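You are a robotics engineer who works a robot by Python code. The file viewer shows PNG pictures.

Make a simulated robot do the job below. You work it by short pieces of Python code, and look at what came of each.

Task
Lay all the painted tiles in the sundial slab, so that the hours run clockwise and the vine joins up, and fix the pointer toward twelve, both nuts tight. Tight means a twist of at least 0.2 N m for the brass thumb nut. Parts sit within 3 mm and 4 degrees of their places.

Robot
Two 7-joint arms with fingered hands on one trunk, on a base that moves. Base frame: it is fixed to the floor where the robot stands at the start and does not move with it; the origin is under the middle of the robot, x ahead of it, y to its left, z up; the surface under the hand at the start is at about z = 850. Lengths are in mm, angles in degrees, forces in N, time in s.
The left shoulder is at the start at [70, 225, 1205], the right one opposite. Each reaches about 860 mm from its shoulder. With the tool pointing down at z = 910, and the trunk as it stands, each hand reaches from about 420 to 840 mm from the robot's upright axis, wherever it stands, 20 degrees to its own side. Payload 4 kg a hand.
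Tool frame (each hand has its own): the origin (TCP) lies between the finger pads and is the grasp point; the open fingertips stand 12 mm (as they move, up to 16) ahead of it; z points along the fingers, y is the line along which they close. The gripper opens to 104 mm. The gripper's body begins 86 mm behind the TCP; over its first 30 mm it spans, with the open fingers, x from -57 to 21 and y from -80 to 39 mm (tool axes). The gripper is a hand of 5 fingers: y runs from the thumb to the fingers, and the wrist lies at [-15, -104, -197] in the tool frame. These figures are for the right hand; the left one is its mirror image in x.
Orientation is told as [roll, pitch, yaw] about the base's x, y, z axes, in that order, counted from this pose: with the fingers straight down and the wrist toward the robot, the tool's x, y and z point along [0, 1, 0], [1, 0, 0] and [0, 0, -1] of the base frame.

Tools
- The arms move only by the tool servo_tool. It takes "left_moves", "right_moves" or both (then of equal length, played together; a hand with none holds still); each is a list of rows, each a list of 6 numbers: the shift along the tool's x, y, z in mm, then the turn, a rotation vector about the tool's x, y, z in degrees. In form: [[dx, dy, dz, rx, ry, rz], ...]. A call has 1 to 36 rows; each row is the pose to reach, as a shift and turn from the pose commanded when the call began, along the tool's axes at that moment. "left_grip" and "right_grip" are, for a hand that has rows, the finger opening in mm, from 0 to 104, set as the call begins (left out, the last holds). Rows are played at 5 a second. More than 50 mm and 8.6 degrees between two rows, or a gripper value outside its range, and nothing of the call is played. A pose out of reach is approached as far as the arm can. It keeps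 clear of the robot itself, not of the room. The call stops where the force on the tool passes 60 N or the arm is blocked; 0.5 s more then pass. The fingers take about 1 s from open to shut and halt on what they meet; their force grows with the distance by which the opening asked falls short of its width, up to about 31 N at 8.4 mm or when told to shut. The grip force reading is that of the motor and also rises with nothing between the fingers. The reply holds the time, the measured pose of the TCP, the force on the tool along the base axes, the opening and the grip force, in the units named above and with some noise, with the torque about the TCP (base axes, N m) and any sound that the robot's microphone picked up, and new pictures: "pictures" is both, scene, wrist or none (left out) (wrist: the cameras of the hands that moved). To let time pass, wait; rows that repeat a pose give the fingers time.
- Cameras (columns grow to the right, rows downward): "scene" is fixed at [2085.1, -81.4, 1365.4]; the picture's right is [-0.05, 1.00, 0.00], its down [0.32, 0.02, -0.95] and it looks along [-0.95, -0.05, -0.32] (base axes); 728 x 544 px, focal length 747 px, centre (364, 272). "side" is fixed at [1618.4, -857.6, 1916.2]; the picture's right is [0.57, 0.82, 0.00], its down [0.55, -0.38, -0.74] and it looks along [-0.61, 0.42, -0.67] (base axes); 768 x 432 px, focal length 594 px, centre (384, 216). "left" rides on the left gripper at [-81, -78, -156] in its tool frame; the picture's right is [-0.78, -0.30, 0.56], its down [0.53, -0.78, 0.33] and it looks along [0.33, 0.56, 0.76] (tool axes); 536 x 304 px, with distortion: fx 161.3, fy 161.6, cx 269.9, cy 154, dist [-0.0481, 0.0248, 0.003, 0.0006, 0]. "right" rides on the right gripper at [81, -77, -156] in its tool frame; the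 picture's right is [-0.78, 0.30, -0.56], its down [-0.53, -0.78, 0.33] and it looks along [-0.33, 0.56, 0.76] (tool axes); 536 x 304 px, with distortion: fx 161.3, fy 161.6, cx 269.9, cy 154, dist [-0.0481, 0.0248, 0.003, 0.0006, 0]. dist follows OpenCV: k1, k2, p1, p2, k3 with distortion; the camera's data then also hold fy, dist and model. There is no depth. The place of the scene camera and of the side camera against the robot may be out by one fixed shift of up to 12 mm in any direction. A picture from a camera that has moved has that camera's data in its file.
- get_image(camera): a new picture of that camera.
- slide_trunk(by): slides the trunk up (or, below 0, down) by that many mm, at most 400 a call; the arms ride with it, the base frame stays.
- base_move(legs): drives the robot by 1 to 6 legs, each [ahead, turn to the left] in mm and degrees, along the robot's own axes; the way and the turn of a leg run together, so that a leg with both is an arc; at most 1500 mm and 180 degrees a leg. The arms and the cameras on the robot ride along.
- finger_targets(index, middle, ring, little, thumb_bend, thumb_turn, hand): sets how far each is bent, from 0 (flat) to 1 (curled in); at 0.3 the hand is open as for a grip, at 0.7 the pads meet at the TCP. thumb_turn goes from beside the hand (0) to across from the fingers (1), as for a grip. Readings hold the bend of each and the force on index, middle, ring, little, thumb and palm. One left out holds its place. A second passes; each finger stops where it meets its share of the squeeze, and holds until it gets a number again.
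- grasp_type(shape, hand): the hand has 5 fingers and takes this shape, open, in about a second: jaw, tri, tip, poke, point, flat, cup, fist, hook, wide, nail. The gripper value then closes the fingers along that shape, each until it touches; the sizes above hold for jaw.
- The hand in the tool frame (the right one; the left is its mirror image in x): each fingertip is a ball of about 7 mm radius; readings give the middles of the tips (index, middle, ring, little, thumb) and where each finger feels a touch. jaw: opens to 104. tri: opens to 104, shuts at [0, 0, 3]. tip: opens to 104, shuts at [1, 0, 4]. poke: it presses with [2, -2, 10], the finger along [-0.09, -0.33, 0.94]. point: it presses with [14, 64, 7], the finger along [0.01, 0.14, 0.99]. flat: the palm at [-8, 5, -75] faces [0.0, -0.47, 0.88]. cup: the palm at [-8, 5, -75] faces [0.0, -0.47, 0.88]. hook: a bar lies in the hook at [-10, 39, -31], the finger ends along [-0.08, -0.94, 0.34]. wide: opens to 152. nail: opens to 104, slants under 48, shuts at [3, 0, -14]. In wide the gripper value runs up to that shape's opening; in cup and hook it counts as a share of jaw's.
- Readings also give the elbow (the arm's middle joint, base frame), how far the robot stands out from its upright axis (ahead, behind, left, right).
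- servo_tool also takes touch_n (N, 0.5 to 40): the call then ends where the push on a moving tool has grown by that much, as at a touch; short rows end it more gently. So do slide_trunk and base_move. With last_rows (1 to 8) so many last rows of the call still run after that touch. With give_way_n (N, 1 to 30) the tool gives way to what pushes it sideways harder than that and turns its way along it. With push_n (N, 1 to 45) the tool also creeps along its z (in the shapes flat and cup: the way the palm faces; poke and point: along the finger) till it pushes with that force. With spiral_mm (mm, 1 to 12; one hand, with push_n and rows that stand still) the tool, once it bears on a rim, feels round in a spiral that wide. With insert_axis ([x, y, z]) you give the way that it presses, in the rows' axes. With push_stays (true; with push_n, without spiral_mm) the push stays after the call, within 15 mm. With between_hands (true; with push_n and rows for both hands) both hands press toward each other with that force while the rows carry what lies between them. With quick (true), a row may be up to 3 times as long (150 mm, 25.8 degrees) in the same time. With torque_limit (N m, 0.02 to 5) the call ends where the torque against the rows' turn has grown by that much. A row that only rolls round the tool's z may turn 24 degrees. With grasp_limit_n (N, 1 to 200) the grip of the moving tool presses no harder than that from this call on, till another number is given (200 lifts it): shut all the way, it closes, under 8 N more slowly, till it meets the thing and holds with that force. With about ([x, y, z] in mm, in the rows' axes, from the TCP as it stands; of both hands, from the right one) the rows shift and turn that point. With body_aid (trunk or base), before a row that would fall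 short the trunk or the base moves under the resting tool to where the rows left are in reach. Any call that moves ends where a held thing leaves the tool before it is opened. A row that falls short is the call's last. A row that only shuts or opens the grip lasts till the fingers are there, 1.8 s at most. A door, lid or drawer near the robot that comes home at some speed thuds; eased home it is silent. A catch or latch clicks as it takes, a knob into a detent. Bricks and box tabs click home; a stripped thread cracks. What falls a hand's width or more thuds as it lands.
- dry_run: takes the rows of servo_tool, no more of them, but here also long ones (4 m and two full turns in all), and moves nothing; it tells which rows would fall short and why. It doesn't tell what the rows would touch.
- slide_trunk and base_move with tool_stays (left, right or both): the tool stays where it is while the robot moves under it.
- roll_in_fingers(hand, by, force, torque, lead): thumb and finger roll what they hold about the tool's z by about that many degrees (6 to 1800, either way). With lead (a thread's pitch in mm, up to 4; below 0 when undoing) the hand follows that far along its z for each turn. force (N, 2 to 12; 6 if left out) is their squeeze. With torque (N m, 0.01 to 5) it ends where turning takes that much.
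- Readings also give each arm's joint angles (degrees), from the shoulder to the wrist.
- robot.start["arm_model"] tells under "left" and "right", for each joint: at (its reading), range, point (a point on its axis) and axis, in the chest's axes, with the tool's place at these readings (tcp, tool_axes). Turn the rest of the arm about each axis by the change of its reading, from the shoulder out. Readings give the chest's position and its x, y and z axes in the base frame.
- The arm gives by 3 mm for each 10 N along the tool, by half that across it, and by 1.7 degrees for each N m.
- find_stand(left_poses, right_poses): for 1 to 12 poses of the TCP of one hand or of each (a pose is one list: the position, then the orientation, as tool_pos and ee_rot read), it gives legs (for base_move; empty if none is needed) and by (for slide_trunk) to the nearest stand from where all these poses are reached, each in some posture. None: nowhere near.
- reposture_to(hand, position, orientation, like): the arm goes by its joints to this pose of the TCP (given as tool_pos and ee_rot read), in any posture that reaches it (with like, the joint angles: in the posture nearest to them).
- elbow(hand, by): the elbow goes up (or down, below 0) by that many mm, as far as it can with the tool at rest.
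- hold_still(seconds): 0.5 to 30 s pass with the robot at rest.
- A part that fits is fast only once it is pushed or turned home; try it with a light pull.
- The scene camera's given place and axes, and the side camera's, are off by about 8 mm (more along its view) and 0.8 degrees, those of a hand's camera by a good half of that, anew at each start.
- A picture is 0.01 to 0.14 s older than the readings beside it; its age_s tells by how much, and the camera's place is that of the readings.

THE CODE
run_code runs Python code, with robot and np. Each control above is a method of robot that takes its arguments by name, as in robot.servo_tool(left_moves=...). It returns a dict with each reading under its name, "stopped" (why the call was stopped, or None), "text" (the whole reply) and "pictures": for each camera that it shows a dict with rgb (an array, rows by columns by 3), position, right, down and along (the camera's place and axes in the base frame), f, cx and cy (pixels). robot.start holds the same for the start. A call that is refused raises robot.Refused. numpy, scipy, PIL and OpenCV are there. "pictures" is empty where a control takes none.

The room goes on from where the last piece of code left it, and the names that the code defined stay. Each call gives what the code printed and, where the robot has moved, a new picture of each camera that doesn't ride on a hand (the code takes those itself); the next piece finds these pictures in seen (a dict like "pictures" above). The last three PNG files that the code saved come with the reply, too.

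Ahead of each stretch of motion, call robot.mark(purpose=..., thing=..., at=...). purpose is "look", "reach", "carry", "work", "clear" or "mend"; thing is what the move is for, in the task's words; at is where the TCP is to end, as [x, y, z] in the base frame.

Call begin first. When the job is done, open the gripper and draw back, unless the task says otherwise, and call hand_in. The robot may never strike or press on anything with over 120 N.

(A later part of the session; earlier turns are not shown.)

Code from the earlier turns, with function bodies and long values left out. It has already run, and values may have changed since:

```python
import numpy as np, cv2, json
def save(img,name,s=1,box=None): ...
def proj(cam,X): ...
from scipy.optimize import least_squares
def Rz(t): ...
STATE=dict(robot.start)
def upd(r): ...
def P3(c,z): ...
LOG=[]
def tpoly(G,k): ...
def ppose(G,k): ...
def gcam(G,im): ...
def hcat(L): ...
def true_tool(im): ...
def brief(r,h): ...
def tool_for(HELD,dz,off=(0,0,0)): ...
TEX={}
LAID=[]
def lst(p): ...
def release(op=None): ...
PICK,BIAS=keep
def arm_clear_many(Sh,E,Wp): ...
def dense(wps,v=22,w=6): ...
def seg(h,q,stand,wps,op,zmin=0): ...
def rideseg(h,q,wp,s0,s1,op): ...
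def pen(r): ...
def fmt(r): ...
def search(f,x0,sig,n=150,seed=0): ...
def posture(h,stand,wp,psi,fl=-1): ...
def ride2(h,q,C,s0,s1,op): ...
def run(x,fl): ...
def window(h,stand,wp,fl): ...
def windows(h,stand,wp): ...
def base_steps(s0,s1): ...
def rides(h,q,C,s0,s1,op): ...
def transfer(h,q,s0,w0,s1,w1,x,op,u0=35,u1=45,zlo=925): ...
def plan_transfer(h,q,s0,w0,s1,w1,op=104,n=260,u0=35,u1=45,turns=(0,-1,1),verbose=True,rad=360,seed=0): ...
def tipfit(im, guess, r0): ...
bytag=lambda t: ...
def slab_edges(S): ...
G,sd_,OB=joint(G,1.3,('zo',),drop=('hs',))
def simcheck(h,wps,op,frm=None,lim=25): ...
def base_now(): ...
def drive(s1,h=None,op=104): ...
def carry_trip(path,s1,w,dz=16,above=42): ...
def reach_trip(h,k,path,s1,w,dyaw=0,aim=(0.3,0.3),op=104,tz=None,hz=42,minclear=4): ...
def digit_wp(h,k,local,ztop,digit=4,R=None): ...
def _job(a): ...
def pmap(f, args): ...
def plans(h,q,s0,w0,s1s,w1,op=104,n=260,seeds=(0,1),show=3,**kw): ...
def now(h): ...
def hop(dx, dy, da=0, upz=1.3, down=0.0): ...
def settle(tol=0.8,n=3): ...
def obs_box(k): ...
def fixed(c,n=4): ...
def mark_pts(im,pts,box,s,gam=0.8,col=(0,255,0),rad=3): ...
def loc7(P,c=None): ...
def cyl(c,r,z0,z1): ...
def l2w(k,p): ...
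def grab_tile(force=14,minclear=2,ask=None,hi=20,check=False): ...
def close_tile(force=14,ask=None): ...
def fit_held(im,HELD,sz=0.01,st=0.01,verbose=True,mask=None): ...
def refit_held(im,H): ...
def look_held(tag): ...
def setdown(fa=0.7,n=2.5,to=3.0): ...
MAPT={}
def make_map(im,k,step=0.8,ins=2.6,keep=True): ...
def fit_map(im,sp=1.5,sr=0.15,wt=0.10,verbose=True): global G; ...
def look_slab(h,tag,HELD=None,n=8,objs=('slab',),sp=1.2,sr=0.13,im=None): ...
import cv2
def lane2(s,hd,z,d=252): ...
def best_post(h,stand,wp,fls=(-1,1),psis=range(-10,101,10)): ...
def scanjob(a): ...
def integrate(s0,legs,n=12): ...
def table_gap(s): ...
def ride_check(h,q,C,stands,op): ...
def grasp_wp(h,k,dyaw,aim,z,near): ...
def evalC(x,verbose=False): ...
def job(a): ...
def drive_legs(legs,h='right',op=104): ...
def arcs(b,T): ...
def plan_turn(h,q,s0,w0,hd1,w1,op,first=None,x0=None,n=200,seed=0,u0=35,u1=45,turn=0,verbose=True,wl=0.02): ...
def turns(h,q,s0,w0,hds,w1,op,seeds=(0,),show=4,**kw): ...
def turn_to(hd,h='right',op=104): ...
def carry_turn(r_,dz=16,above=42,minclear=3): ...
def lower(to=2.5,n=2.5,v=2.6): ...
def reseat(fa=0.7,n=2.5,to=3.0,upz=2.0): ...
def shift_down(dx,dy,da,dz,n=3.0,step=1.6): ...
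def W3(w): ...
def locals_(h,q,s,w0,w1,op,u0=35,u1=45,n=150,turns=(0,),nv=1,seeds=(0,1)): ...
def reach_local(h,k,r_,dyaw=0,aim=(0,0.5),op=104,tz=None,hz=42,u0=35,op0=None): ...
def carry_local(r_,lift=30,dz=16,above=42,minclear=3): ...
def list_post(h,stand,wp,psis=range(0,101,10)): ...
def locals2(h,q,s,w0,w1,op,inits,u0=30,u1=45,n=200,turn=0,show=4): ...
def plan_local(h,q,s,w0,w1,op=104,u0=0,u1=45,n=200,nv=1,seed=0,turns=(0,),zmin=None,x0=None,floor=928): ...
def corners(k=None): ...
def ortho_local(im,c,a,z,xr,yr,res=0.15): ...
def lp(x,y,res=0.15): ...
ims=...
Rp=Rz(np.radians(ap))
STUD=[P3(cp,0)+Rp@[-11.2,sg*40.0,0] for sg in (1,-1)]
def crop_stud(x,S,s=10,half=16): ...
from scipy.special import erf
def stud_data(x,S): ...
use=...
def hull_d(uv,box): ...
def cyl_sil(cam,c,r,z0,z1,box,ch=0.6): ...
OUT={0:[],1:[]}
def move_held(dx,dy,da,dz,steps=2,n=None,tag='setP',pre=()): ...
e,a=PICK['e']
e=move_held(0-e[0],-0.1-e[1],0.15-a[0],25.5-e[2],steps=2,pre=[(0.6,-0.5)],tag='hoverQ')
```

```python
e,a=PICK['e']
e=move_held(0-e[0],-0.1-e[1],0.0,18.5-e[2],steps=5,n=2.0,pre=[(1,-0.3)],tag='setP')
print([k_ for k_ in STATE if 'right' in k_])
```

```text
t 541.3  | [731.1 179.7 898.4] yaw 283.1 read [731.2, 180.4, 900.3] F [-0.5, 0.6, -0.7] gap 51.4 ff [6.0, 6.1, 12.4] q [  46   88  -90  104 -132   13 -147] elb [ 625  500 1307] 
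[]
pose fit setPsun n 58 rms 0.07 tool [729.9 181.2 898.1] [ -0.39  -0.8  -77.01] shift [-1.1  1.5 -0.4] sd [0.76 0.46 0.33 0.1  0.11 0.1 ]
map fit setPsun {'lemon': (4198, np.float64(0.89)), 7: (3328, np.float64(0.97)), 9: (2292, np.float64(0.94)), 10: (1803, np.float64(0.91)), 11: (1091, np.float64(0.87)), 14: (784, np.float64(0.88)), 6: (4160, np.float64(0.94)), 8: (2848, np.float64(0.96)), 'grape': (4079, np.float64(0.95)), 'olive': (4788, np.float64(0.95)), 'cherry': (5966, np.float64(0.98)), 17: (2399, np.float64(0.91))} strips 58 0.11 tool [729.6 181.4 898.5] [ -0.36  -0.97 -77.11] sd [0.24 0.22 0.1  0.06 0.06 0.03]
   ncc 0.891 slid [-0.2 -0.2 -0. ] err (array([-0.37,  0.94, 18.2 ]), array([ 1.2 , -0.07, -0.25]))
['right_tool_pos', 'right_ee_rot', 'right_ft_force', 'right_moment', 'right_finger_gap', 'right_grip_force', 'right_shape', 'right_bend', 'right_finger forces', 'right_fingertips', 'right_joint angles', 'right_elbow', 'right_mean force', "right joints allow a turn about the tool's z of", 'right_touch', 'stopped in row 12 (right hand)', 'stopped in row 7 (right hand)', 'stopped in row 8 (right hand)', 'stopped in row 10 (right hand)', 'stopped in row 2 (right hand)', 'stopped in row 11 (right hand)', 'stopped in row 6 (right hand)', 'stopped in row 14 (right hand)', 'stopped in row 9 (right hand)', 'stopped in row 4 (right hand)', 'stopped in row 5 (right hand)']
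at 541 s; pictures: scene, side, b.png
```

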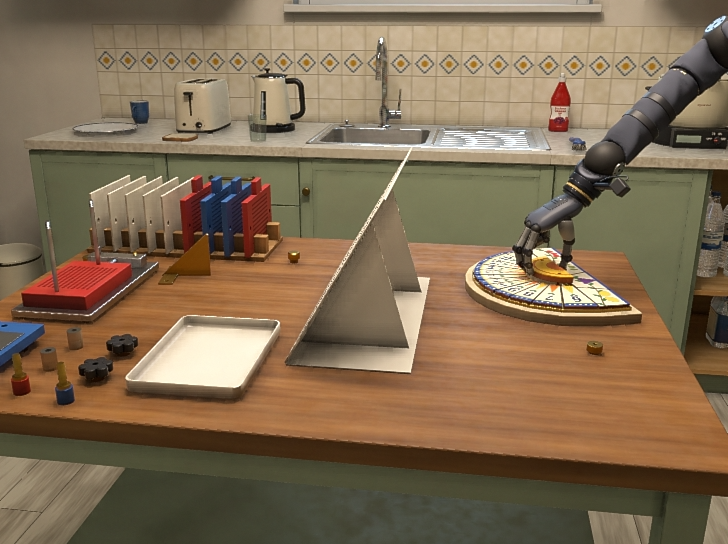

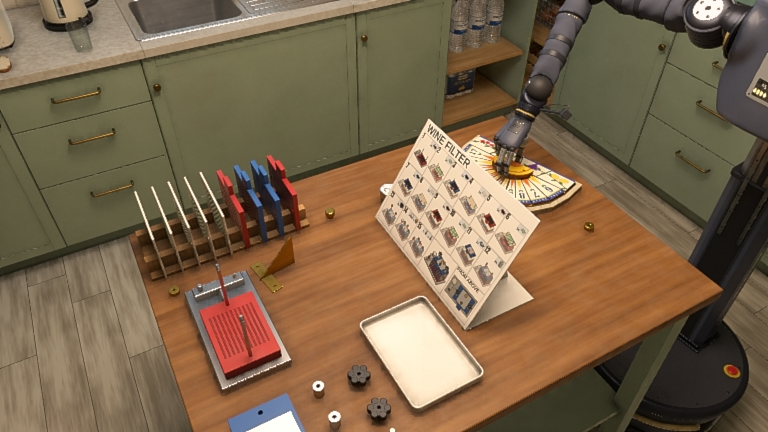

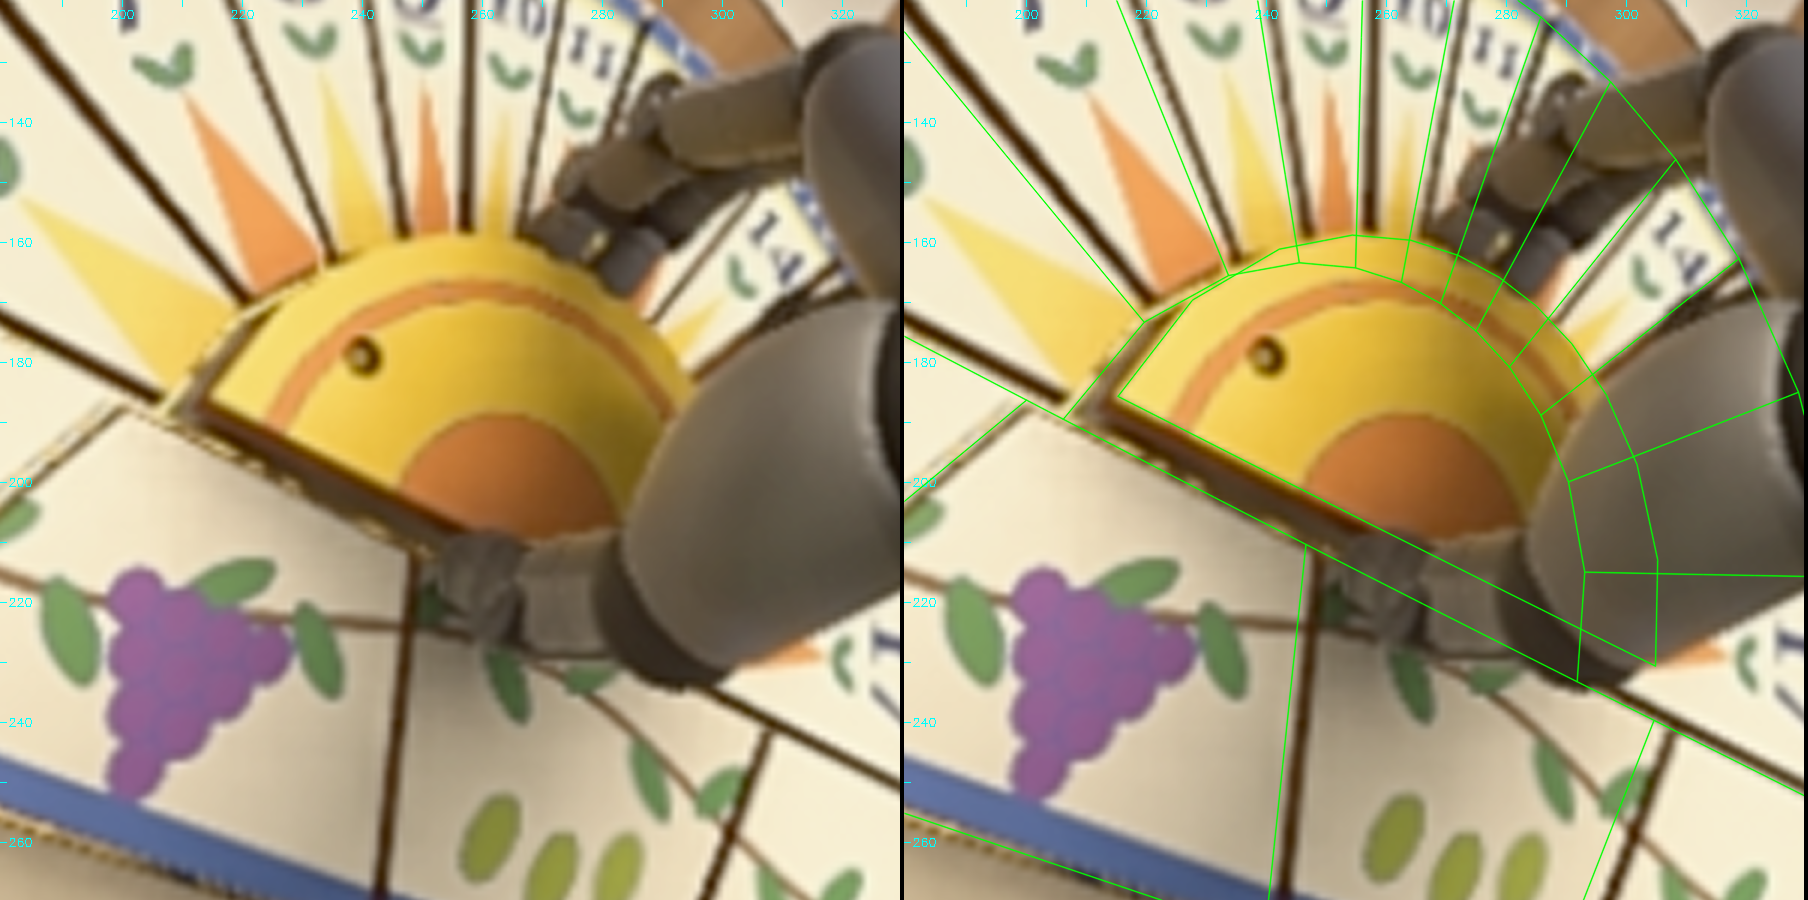

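```python
H2=corners(); print(STATE['right_moment'],STATE['right_ft_force'],STATE['right_touch'])
im=PICK['im']; p,R=true_tool(im); c,a=ppose(G,'sun'); Rw=Rz(np.radians(a))
for v in ((-11.4,40.1),(-11.4,-39.9)):
    w=p+R@(H2[1]+H2[2]@np.array([v[0],v[1],-10])); print(np.round(Rw.T@(w-P3(c,G['zf']))-[v[0],v[1],0],2))
sc=fixed('scene'); sd=fixed('side')
pts=np.array([P3(c,898)+Rw@[v[0],v[1],0] for v in tpoly(G,'sun')])
save(hcat([mark_pts(sc,pts[:1],(510,230,590,300),9),mark_pts(sd,pts[:1],(480,135,560,205),9)]),'a.png')
```

```text
held fit setPsun dx dy dz da dpitch droll [-0.08  0.12  0.09  0.09 -0.13  0.38] ncc 0.885 n 5608
held fit setPsun dx dy dz da dpitch droll [-0.02  0.01  0.03 -0.   -0.01  0.01] ncc 0.885 n 5614
(array([-0.48,  1.07, 18.32]), array([ 1.28, -0.2 ,  0.15]))
[-29.6 -60.7] [ 0.92  0.45 18.07]
[ 19.  -34.4] [ 0.32  1.53 18.3 ]
[29.6  0. ] [-0.46  1.76 18.43]
[19.  34.4] [-1.22  1.51 18.48]
[-29.6  60.7] [-1.8   0.42 18.37]
[0.01, 0.0, -0.01] [-0.5, 0.6, -0.7] [[8.7, 27.0, 3.8], [-7.1, 28.1, 3.8], None, None, [-0.1, -31.1, 2.7]]
[-1.34  0.83 18.39]
[ 0.45  0.85 18.18]
at 541 s; pictures: a.png
```

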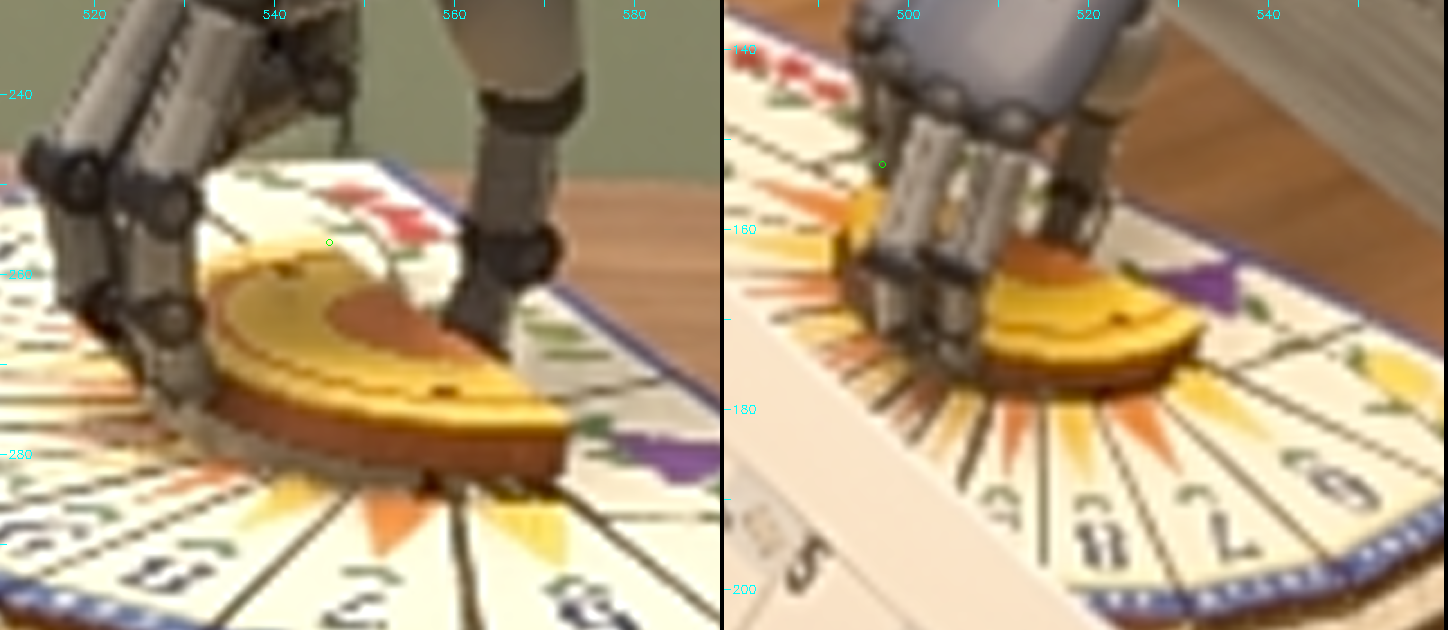

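```python
PICK['H']=H2
e=move_held(0.3,-0.9,-0.8,8.5-18.3,steps=6,n=2.5,tag='setP')
H2=corners()
```

```text
t 543.1 stopped in row 6 (right hand): the force on the tool changed by as much as was asked; the  | [729.1 179.5 892.4] yaw 282.3 read [728.7, 179.6, 894.8] F [0.5, -0.6, -0.1] gap 51.4 ff [6.4, 6.3, 13.7] q [  45   87  -90  104 -136   12 -142] elb [ 624  496 1305] 
[]
pose fit setPsun n 59 rms 0.07 tool [729.  180.8 892.4] [ -0.23  -0.65 -77.88] shift [-0.1  1.3  0. ] sd [0.75 0.46 0.32 0.1  0.11 0.1 ]
map fit setPsun {'lemon': (4198, np.float64(0.88)), 7: (3357, np.float64(0.98)), 9: (2318, np.float64(0.93)), 10: (1828, np.float64(0.92)), 11: (1143, np.float64(0.88)), 14: (682, np.float64(0.81)), 6: (4160, np.float64(0.93)), 8: (2849, np.float64(0.96)), 'grape': (4079, np.float64(0.95)), 'olive': (4783, np.float64(0.89)), 'cherry': (5993, np.float64(0.98)), 17: (2179, np.float64(0.91))} strips 59 0.10 tool [728.7 181.1 892.7] [ -0.23  -0.89 -78.  ] sd [0.23 0.21 0.1  0.06 0.06 0.03]
   ncc 0.641 slid [ 1.2 -0.1 -0. ] err (array([-0.51,  1.47, 12.58]), array([ 0.29, -0.13,  0.28]))
held fit setPsun dx dy dz da dpitch droll [-0.89  0.6   1.75 -0.14  0.92  0.06] ncc 0.640 n 5740
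held fit setPsun dx dy dz da dpitch droll [-0.32  0.22  0.61 -0.03  0.38  0.03] ncc 0.641 n 5680
(array([-1.71,  2.28, 14.94]), array([0.12, 1.17, 0.37]))
[-29.6 -60.7] [-1.78  2.28 15.16]
[ 19.  -34.4] [-1.84  2.39 14.33]
[29.6  0. ] [-1.92  2.41 14.34]
[19.  34.4] [-1.99  2.39 14.78]
[-29.6  60.7] [-2.04  2.27 15.94]
at 543 s; pictures: scene, side, b.png
```

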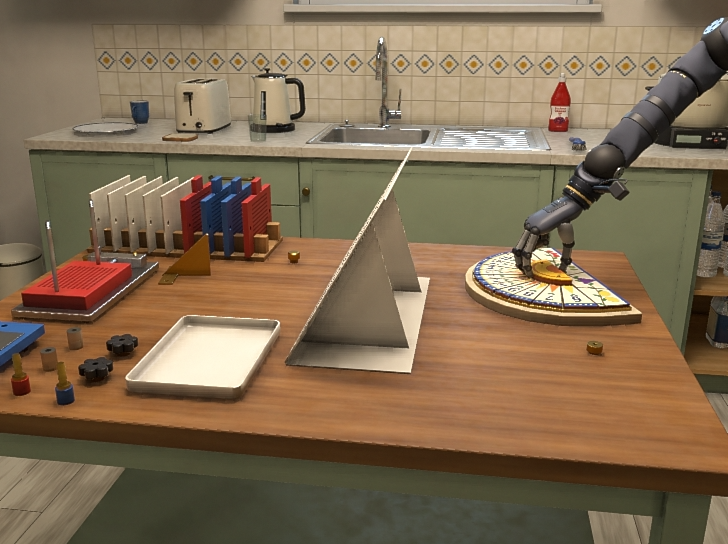

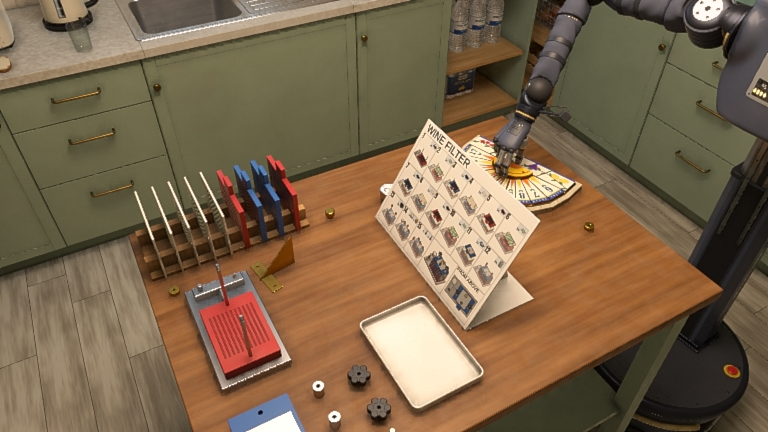

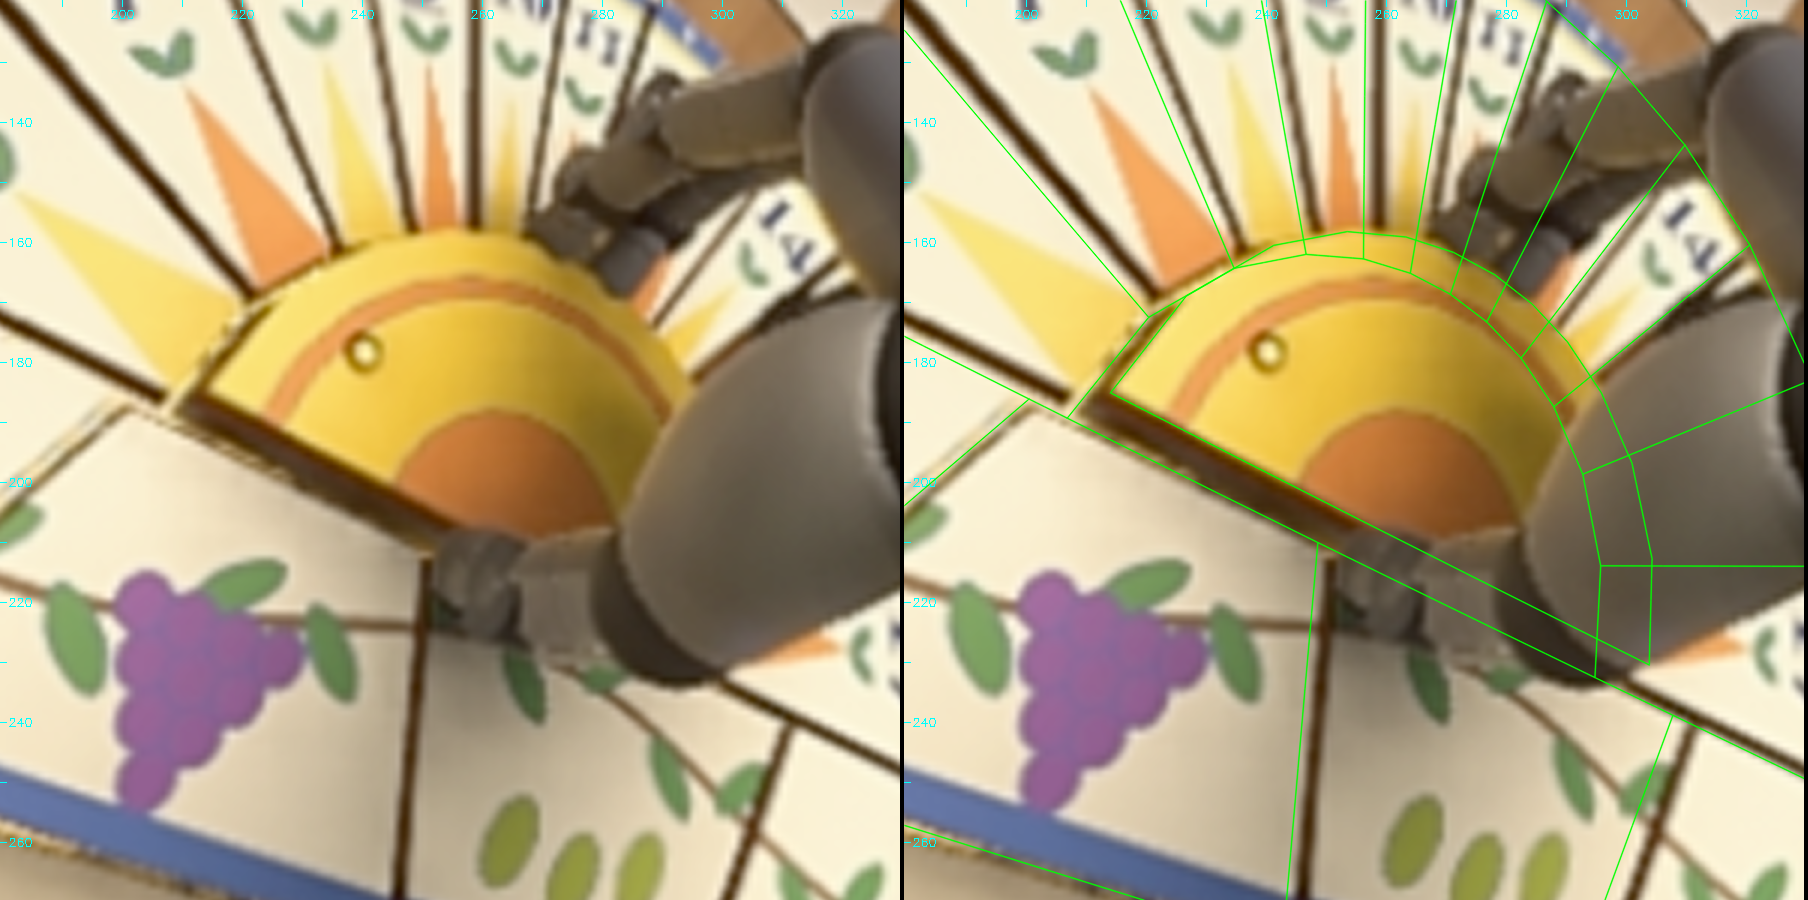

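```python
T=TEX['sun']; print(type(T), T.keys() if isinstance(T,dict) else len(T))
for k_,v in (T.items() if isinstance(T,dict) else enumerate(T)): print(k_, getattr(v,'shape',v))
```

```text
<class 'dict'> dict_keys(['L', 'ok', 'val'])
L (80, 168, 2)
ok (80, 168)
val (80, 168, 3)
at 543 s; pictures: none, as the robot has not moved
```

```python
T['ok0']=T['ok'].copy()
for sg in (1,-1): T['ok']&=np.hypot(T['L'][...,0]+11.4,T['L'][...,1]-sg*40)>7
H2=corners(); PICK['H']=H2; H2=corners(); print(H2[1])
```

```text
held fit setPsun dx dy dz da dpitch droll [ 0.27 -0.37 -0.37  0.2   0.11 -0.  ] ncc 0.901 n 5427
held fit setPsun dx dy dz da dpitch droll [ 0.04 -0.03 -0.08 -0.   -0.06 -0.01] ncc 0.901 n 5419
(array([-0.2 ,  1.06, 12.13]), array([ 0.49, -0.08,  0.27]))
[-29.6 -60.7] [ 0.34  0.86 11.8 ]
[ 19.  -34.4] [ 0.11  1.28 11.99]
[29.6  0. ] [-0.18  1.36 12.17]
[19.  34.4] [-0.48  1.27 12.32]
[-29.6  60.7] [-0.7   0.86 12.38]
held fit setPsun dx dy dz da dpitch droll [ 0.01 -0.01 -0.02  0.   -0.01  0.  ] ncc 0.901 n 5418
held fit setPsun dx dy dz da dpitch droll [ 0. -0. -0.  0. -0.  0.] ncc 0.901 n 5418
(array([-0.18,  1.06, 12.11]), array([ 0.49, -0.09,  0.27]))
[-29.6 -60.7] [ 0.35  0.85 11.77]
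[ 19.  -34.4] [ 0.12  1.27 11.98]
[29.6  0. ] [-0.17  1.36 12.16]
[19.  34.4] [-0.46  1.26 12.3 ]
[-29.6  60.7] [-0.69  0.85 12.35]
[-2.13306946 -1.41571429  0.38937306]
at 543 s; pictures: none, as the robot has not moved
```

```python
PICK['H']=H2
e=move_held(0.0,-0.5,-0.2,-3.5,steps=3,n=3.0,tag='setP'); print(STATE['right_touch'])
H2=corners(); PICK['H']=H2
```

```text
t 544.1 stopped in row 3 (right hand): the force on the tool changed by as much as was asked; the  | [730.6 180.3 892.7] yaw 282.2 read [729.9, 181.8, 893.9] F [0.6, -0.3, 0.4] gap 51.4 ff [6.5, 6.6, 14.0] q [  45   88  -90  104 -136   13 -142] elb [ 624  496 1305] 
[]
pose fit setPsun n 60 rms 0.07 tool [729.1 181.8 892.2] [ -0.18  -0.55 -77.88] shift [-1.5  1.5 -0.5] sd [0.74 0.46 0.31 0.1  0.11 0.1 ]
map fit setPsun {'lemon': (4198, np.float64(0.89)), 7: (3351, np.float64(0.98)), 9: (2325, np.float64(0.94)), 10: (1821, np.float64(0.92)), 11: (1140, np.float64(0.88)), 14: (695, np.float64(0.8)), 6: (4160, np.float64(0.93)), 8: (2849, np.float64(0.97)), 'grape': (4079, np.float64(0.94)), 'olive': (4770, np.float64(0.86)), 'cherry': (6044, np.float64(0.98)), 17: (2079, np.float64(0.91))} strips 60 0.10 tool [729.  182.1 892.5] [ -0.24  -0.78 -77.98] sd [0.23 0.21 0.1  0.06 0.06 0.03]
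   ncc 0.914 slid [0.  0.1 0. ] err (array([-1.02,  1.52, 11.93]), array([0.77, 0.02, 0.26]))
[[7.4, 27.3, 4.4], [-7.2, 28.2, 3.4], None, None, [1.1, -31.7, 4.4]]
held fit setPsun dx dy dz da dpitch droll [-0.01  0.02  0.03  0.01  0.13 -0.03] ncc 0.901 n 5393
held fit setPsun dx dy dz da dpitch droll [-0.01  0.    0.01 -0.    0.   -0.  ] ncc 0.901 n 5393
(array([-1.03,  1.54, 11.98]), array([0.78, 0.15, 0.23]))
[-29.6 -60.7] [-0.23  1.18 11.81]
[ 19.  -34.4] [-0.59  1.84 11.79]
[29.6  0. ] [-1.06  1.98 11.9 ]
[19.  34.4] [-1.52  1.83 12.07]
[-29.6  60.7] [-1.88  1.17 12.29]
at 544 s; pictures: scene, side, b.png
```

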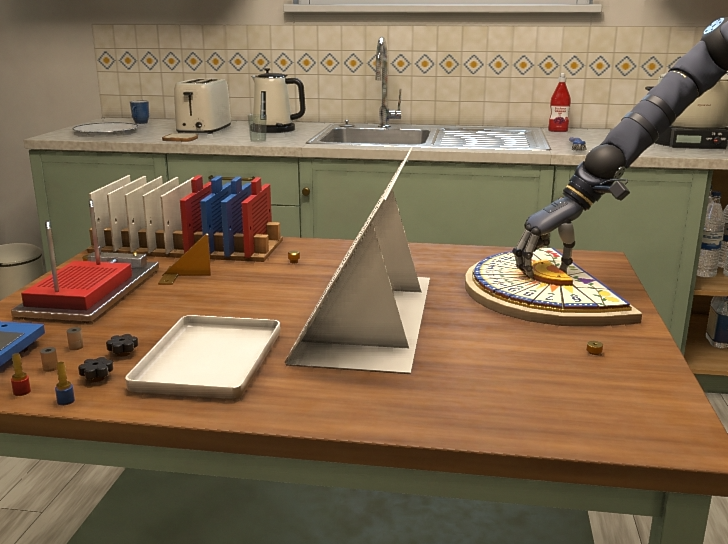

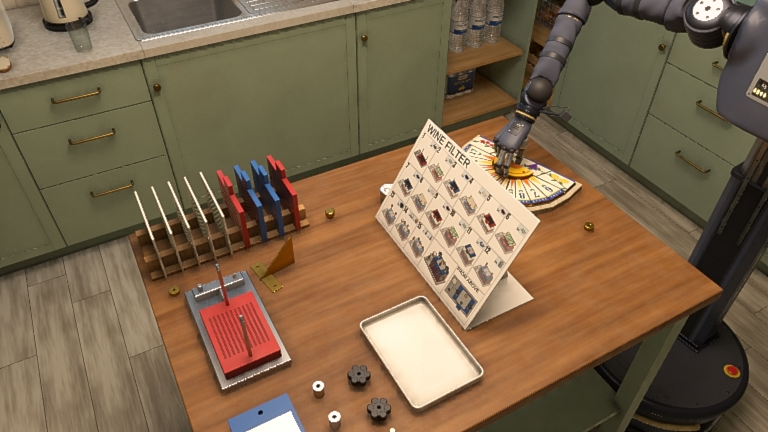

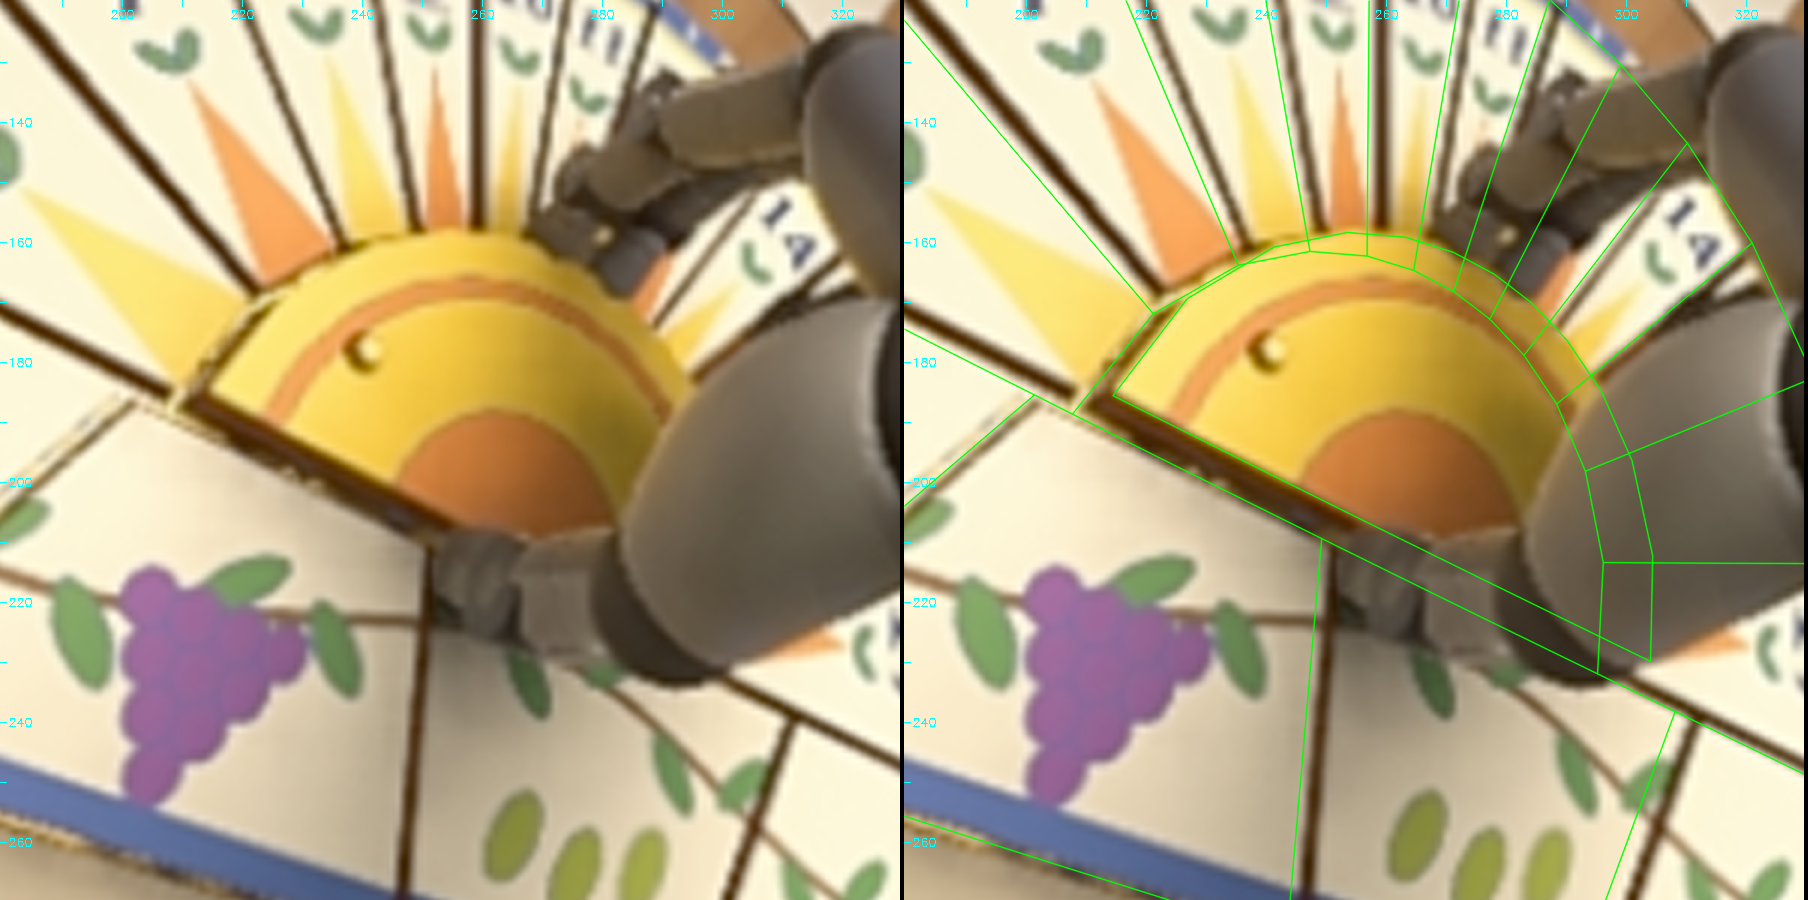

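```python
e=move_held(0.9,-1.2,-0.6,0.4,steps=1,pre=[(0.4,1.5),(1,1.5)],tag='setP'); 
H2=corners(); PICK['H']=H2
```

```text
t 545.2  | [729.  178.6 893.3] yaw 281.3 read [728.0, 179.6, 895.4] F [0.5, 0.5, -0.4] gap 51.4 ff [6.0, 6.1, 12.5] q [  45   88  -89  104 -139   12 -138] elb [ 624  496 1305] 
[]
pose fit setPsun n 61 rms 0.07 tool [727.5 180.5 892.9] [ -0.27  -0.98 -78.72] shift [-1.6  1.9 -0.4] sd [0.74 0.46 0.3  0.1  0.11 0.1 ]
map fit setPsun {'lemon': (4198, np.float64(0.88)), 7: (3358, np.float64(0.98)), 9: (2322, np.float64(0.93)), 10: (1835, np.float64(0.92)), 11: (1248, np.float64(0.89)), 14: (749, np.float64(0.82)), 6: (4160, np.float64(0.93)), 8: (2849, np.float64(0.96)), 'grape': (4079, np.float64(0.95)), 'olive': (4775, np.float64(0.86)), 'cherry': (6119, np.float64(0.98)), 17: (1959, np.float64(0.91))} strips 61 0.10 tool [727.3 180.8 893.1] [ -0.3   -1.21 -78.81] sd [0.23 0.21 0.1  0.06 0.06 0.03]
   ncc 0.921 slid [ 0.1 -0.2 -0. ] err (array([-0.31, -0.17, 12.57]), array([-0.47, -0.28,  0.16]))
held fit setPsun dx dy dz da dpitch droll [ 0.06 -0.07 -0.17 -0.01 -0.34  0.15] ncc 0.909 n 5352
held fit setPsun dx dy dz da dpitch droll [ 0.02 -0.02 -0.04  0.   -0.03  0.  ] ncc 0.909 n 5355
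(array([-0.23, -0.25, 12.36]), array([-0.48, -0.66,  0.31]))
[-29.6 -60.7] [-0.62  0.06 11.69]
[ 19.  -34.4] [-0.41 -0.36 12.39]
[29.6  0. ] [-0.12 -0.45 12.7 ]
[19.  34.4] [ 0.17 -0.36 12.76]
[-29.6  60.7] [ 0.4   0.05 12.35]
at 545 s; pictures: scene, side, b.png
```

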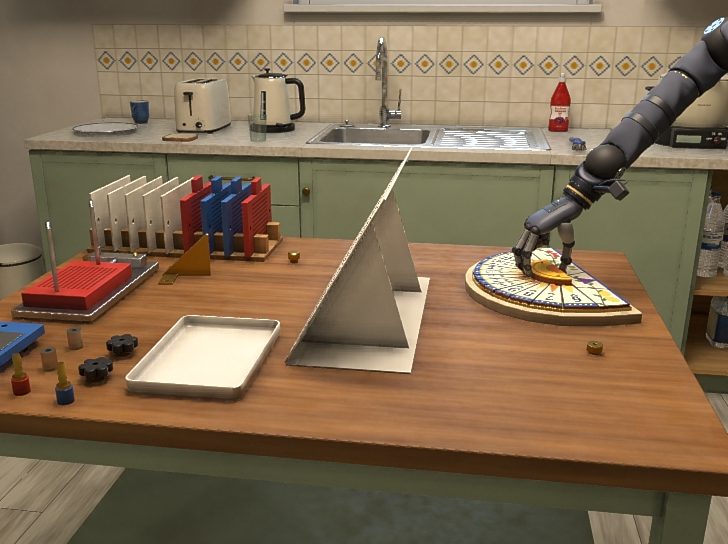

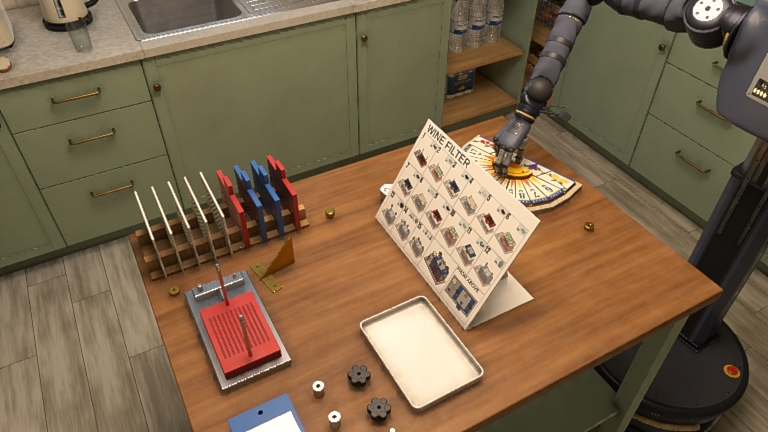

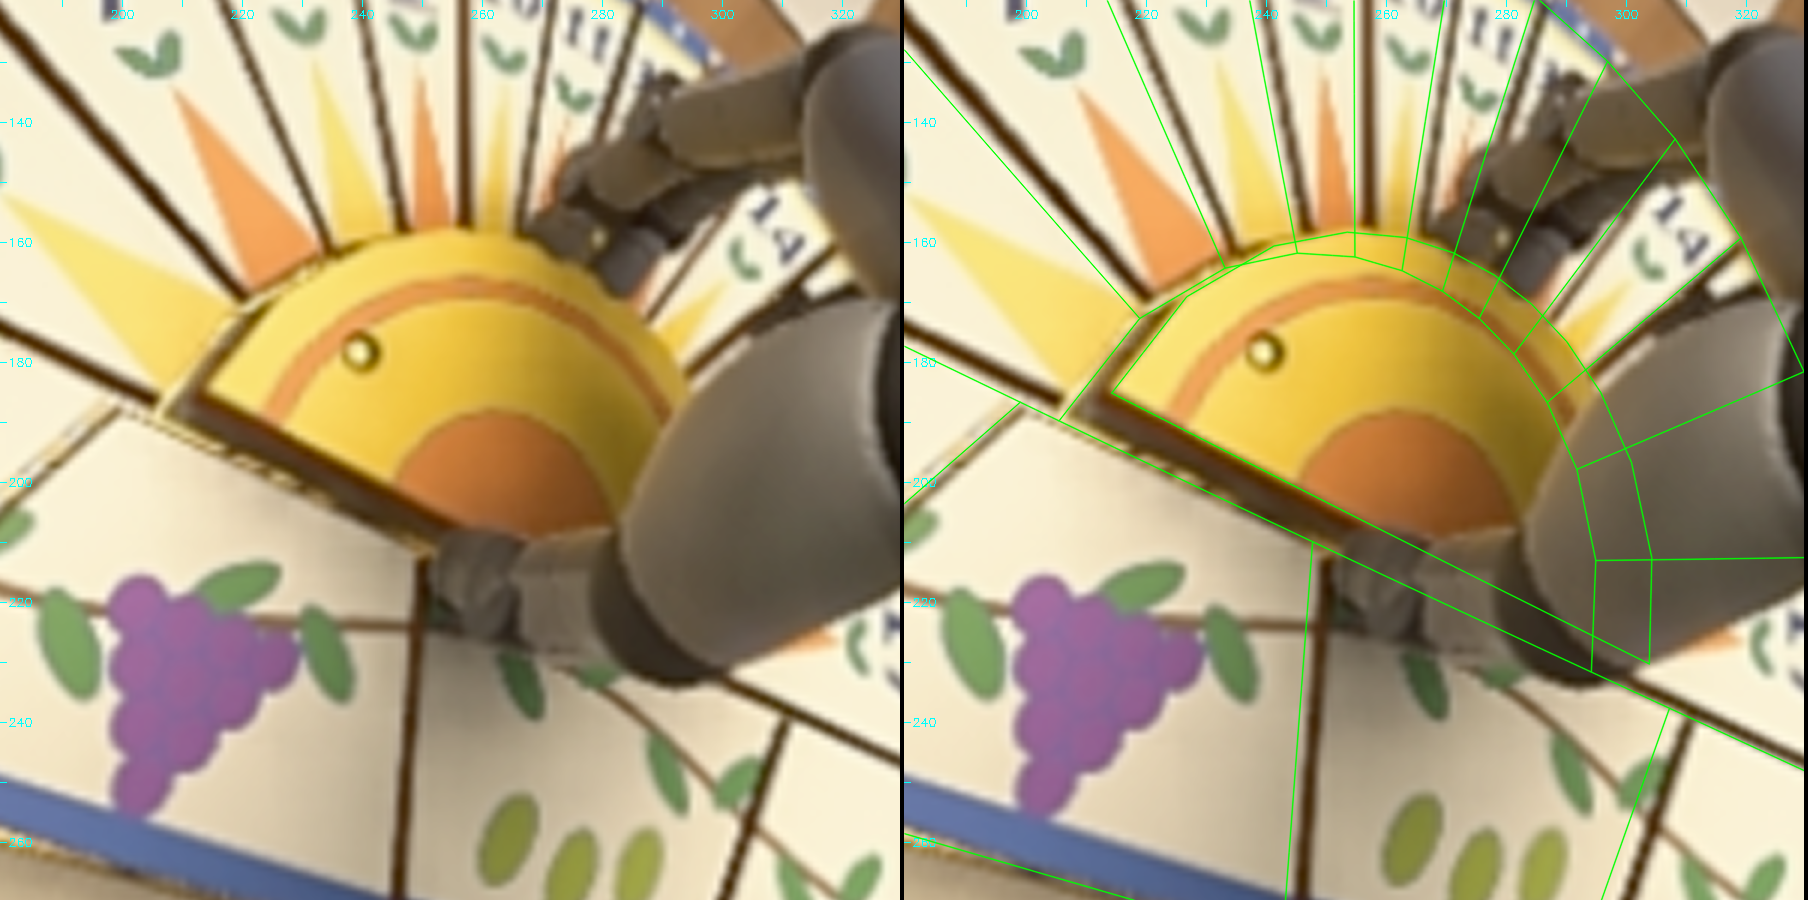

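```python
im=release(70)
```

```text
t 546.8  | [729.1 178.4 893.2] yaw 281.3 read [728.0, 179.5, 895.2] F [0.7, 0.9, -0.1] gap 73.0 ff [0.0, 0.1, 0.1] q [  45   88  -89  104 -139   12 -138] elb [ 624  496 1305] 
pose fit relsun n 61 rms 0.06 tool [727.5 180.4 892.8] [ -0.3   -0.99 -78.75] shift [-1.6  1.9 -0.4] sd [0.74 0.46 0.3  0.1  0.11 0.1 ]
map fit relsun {'lemon': (4198, np.float64(0.89)), 7: (3362, np.float64(0.98)), 9: (2359, np.float64(0.93)), 10: (1881, np.float64(0.92)), 11: (1185, np.float64(0.89)), 14: (1125, np.float64(0.82)), 6: (4160, np.float64(0.93)), 8: (2849, np.float64(0.96)), 'grape': (4079, np.float64(0.95)), 'olive': (4620, np.float64(0.85)), 'cherry': (6115, np.float64(0.98)), 17: (1904, np.float64(0.91))} strips 61 0.10 tool [727.3 180.6 893. ] [ -0.32  -1.23 -78.83] sd [0.22 0.21 0.1  0.06 0.06 0.03]
held fit relsun dx dy dz da dpitch droll [-0.53  0.61  0.63 -0.88 -0.23  0.01] ncc 0.897 n 6418
laid sun (array([-0.53,  0.61,  0.63]), array([-0.88, -0.23,  0.01]))
at 547 s; pictures: scene, side, c.png
```

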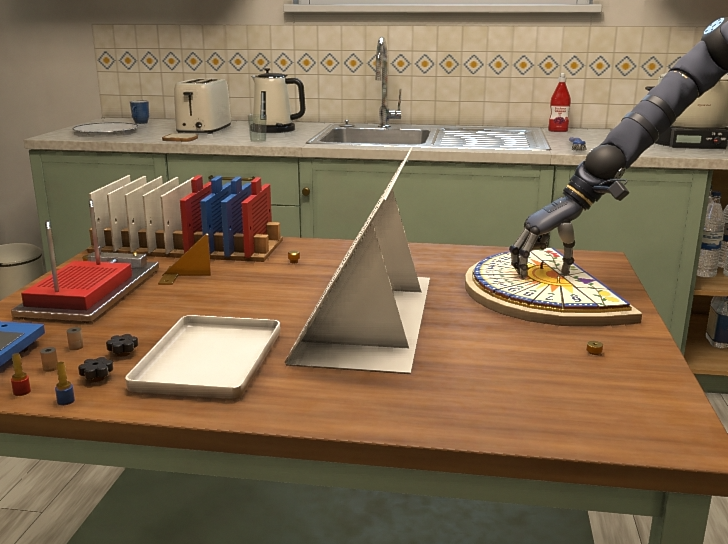

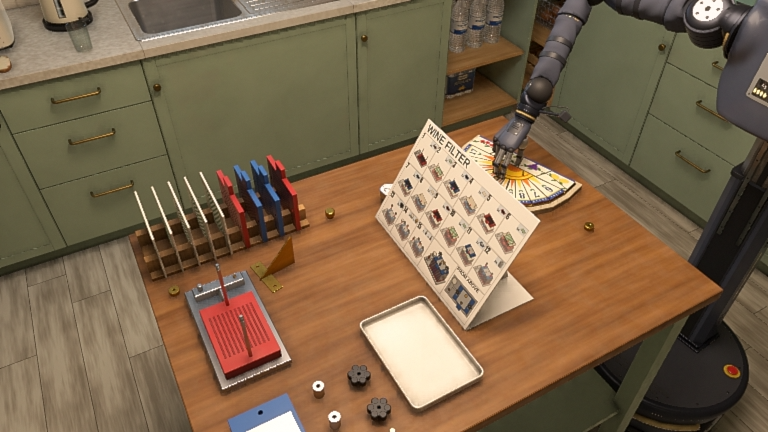

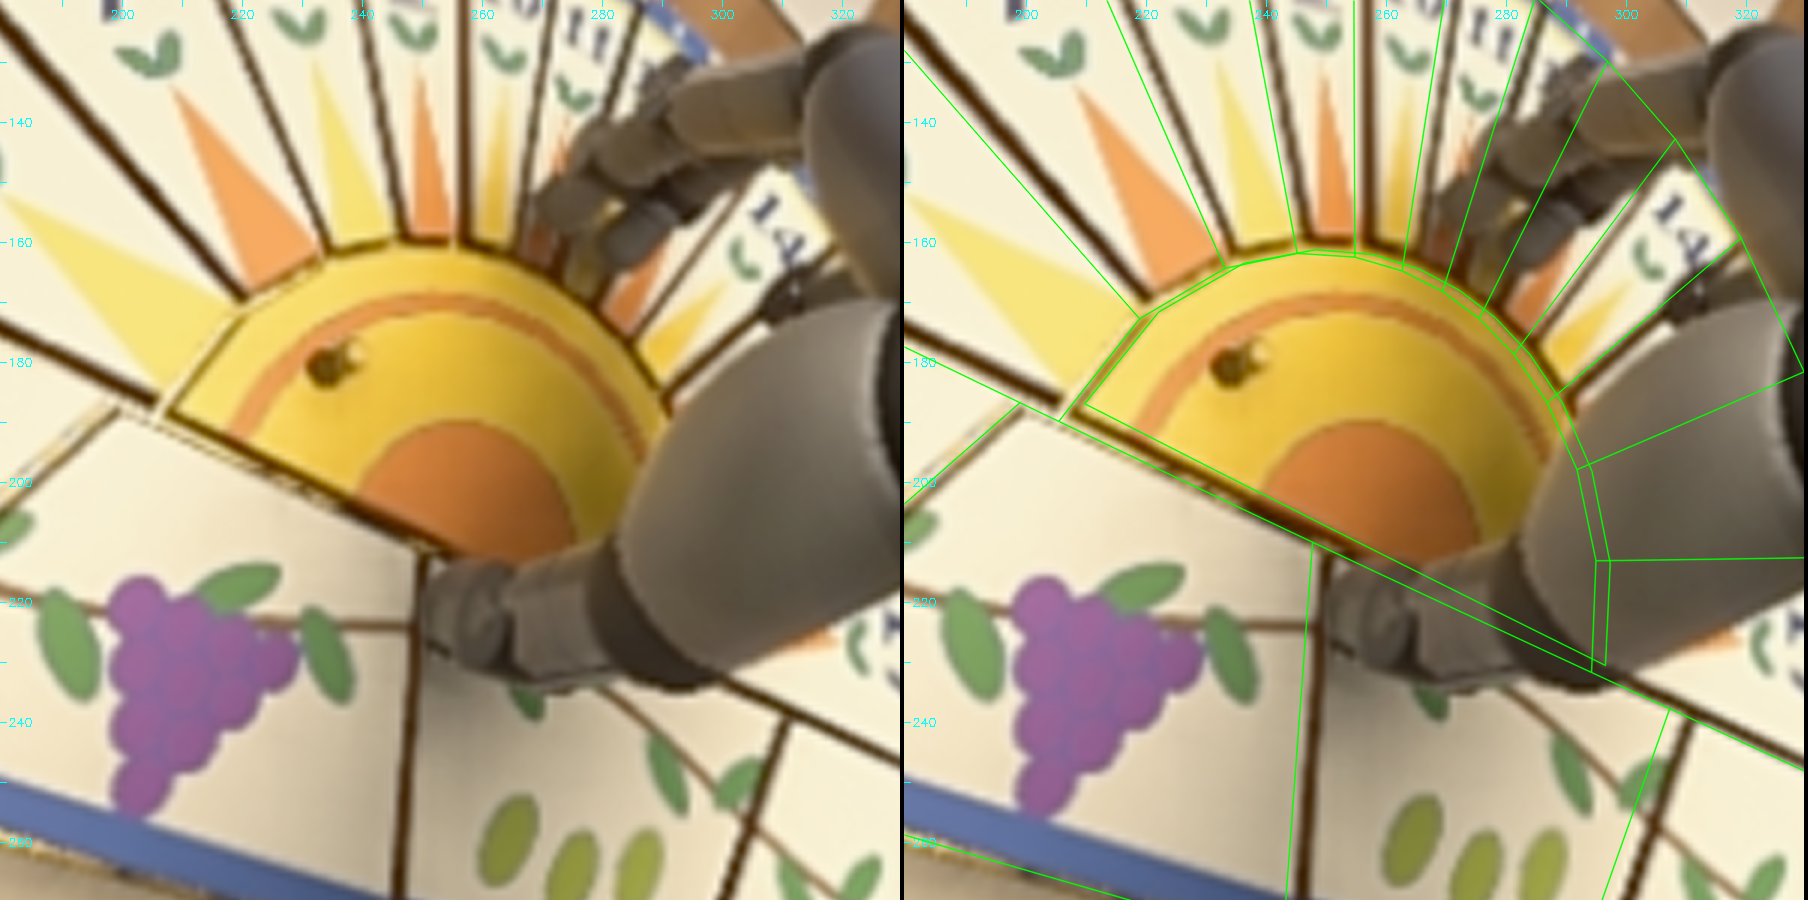

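```python
make_map(im,'sun'); T=MAPT['sun']
for S in STUD: T['ok']&=np.linalg.norm(T['W'][...,:2]-S[:2],axis=-1)>16
print(LAID, [round(G[k],1) for k in ('nutAx','nutAy','nutAz')])
HIM=[x for x in LOG if isinstance(x,dict) and x.get('hand') in('right','left')]
def views_of(Pt,half=20,s=8,maxn=10,ims=None,maxd=600):
    out=[]
    for x in (ims or HIM):
        cam=gcam(G,x); d=Pt-cam['position']
        if d@cam['along']<0.45*np.linalg.norm(d): continue
        u,v=proj(cam,Pt)
        if not(half<u<536-half and half<v<304-half): continue
        if x.get('mask0',x['mask'])[int(v),int(u)]: continue
        if np.linalg.norm(d)<maxd: out.append((np.linalg.norm(d),x,u,v))
    out.sort(key=lambda t:t[0]); res=[]; T_=[]
    for d,x,u,v in out:
        if any(np.linalg.norm(gcam(G,x)['position']-gcam(G,y)['position'])<15 for y in res): continue
        t=np.array(mark_pts(x,np.array([Pt]),(int(u)-half,int(v)-half,int(u)+half,int(v)+half),s,rad=2)); cv2.putText(t,x['tag']+' %d'%d,(5,t.shape[0]-8),0,0.5,(255,0,0),1); T_.append(t); res.append(x)
        if len(res)>=maxn: break
    while len(T_)%5: T_.append(np.zeros_like(T_[0]))
    return res,np.vstack([np.hstack(T_[i:i+5]) for i in range(0,len(T_),5)])
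VA,pic=views_of(np.array([G['nutAx'],G['nutAy'],863.5])); save(pic,'a.png')
VB,pic=views_of(np.array([604,-755,863.5])); save(pic,'b.png')
VPt,pic=views_of(np.array([679,-545,870.]),half=53,s=3); save(pic,'c.png')
```

```text
[11, 9, 16, 'cherry', 10, 13, 12, 14, 7, 'lemon', 6, 8, 'grape', 15, 'olive', 17, 'sun'] [np.float64(996.7), np.float64(214.3), np.float64(864.7)]
Traceback (most recent call last):
  File "code215", line 22, in <module>
    VB,pic=views_of(np.array([604,-755,863.5])); save(pic,'b.png')
           ~~~~~~~~^^^^^^^^^^^^^^^^^^^^^^^^^^^^
  File "code215", line 20, in views_of
    return res,np.vstack([np.hstack(T_[i:i+5]) for i in range(0,len(T_),5)])
               ~~~~~~~~~^^^^^^^^^^^^^^^^^^^^^^^^^^^^^^^^^^^^^^^^^^^^^^^^^^^^
ValueError: need at least one array to concatenate
at 547 s; pictures: a.png
```

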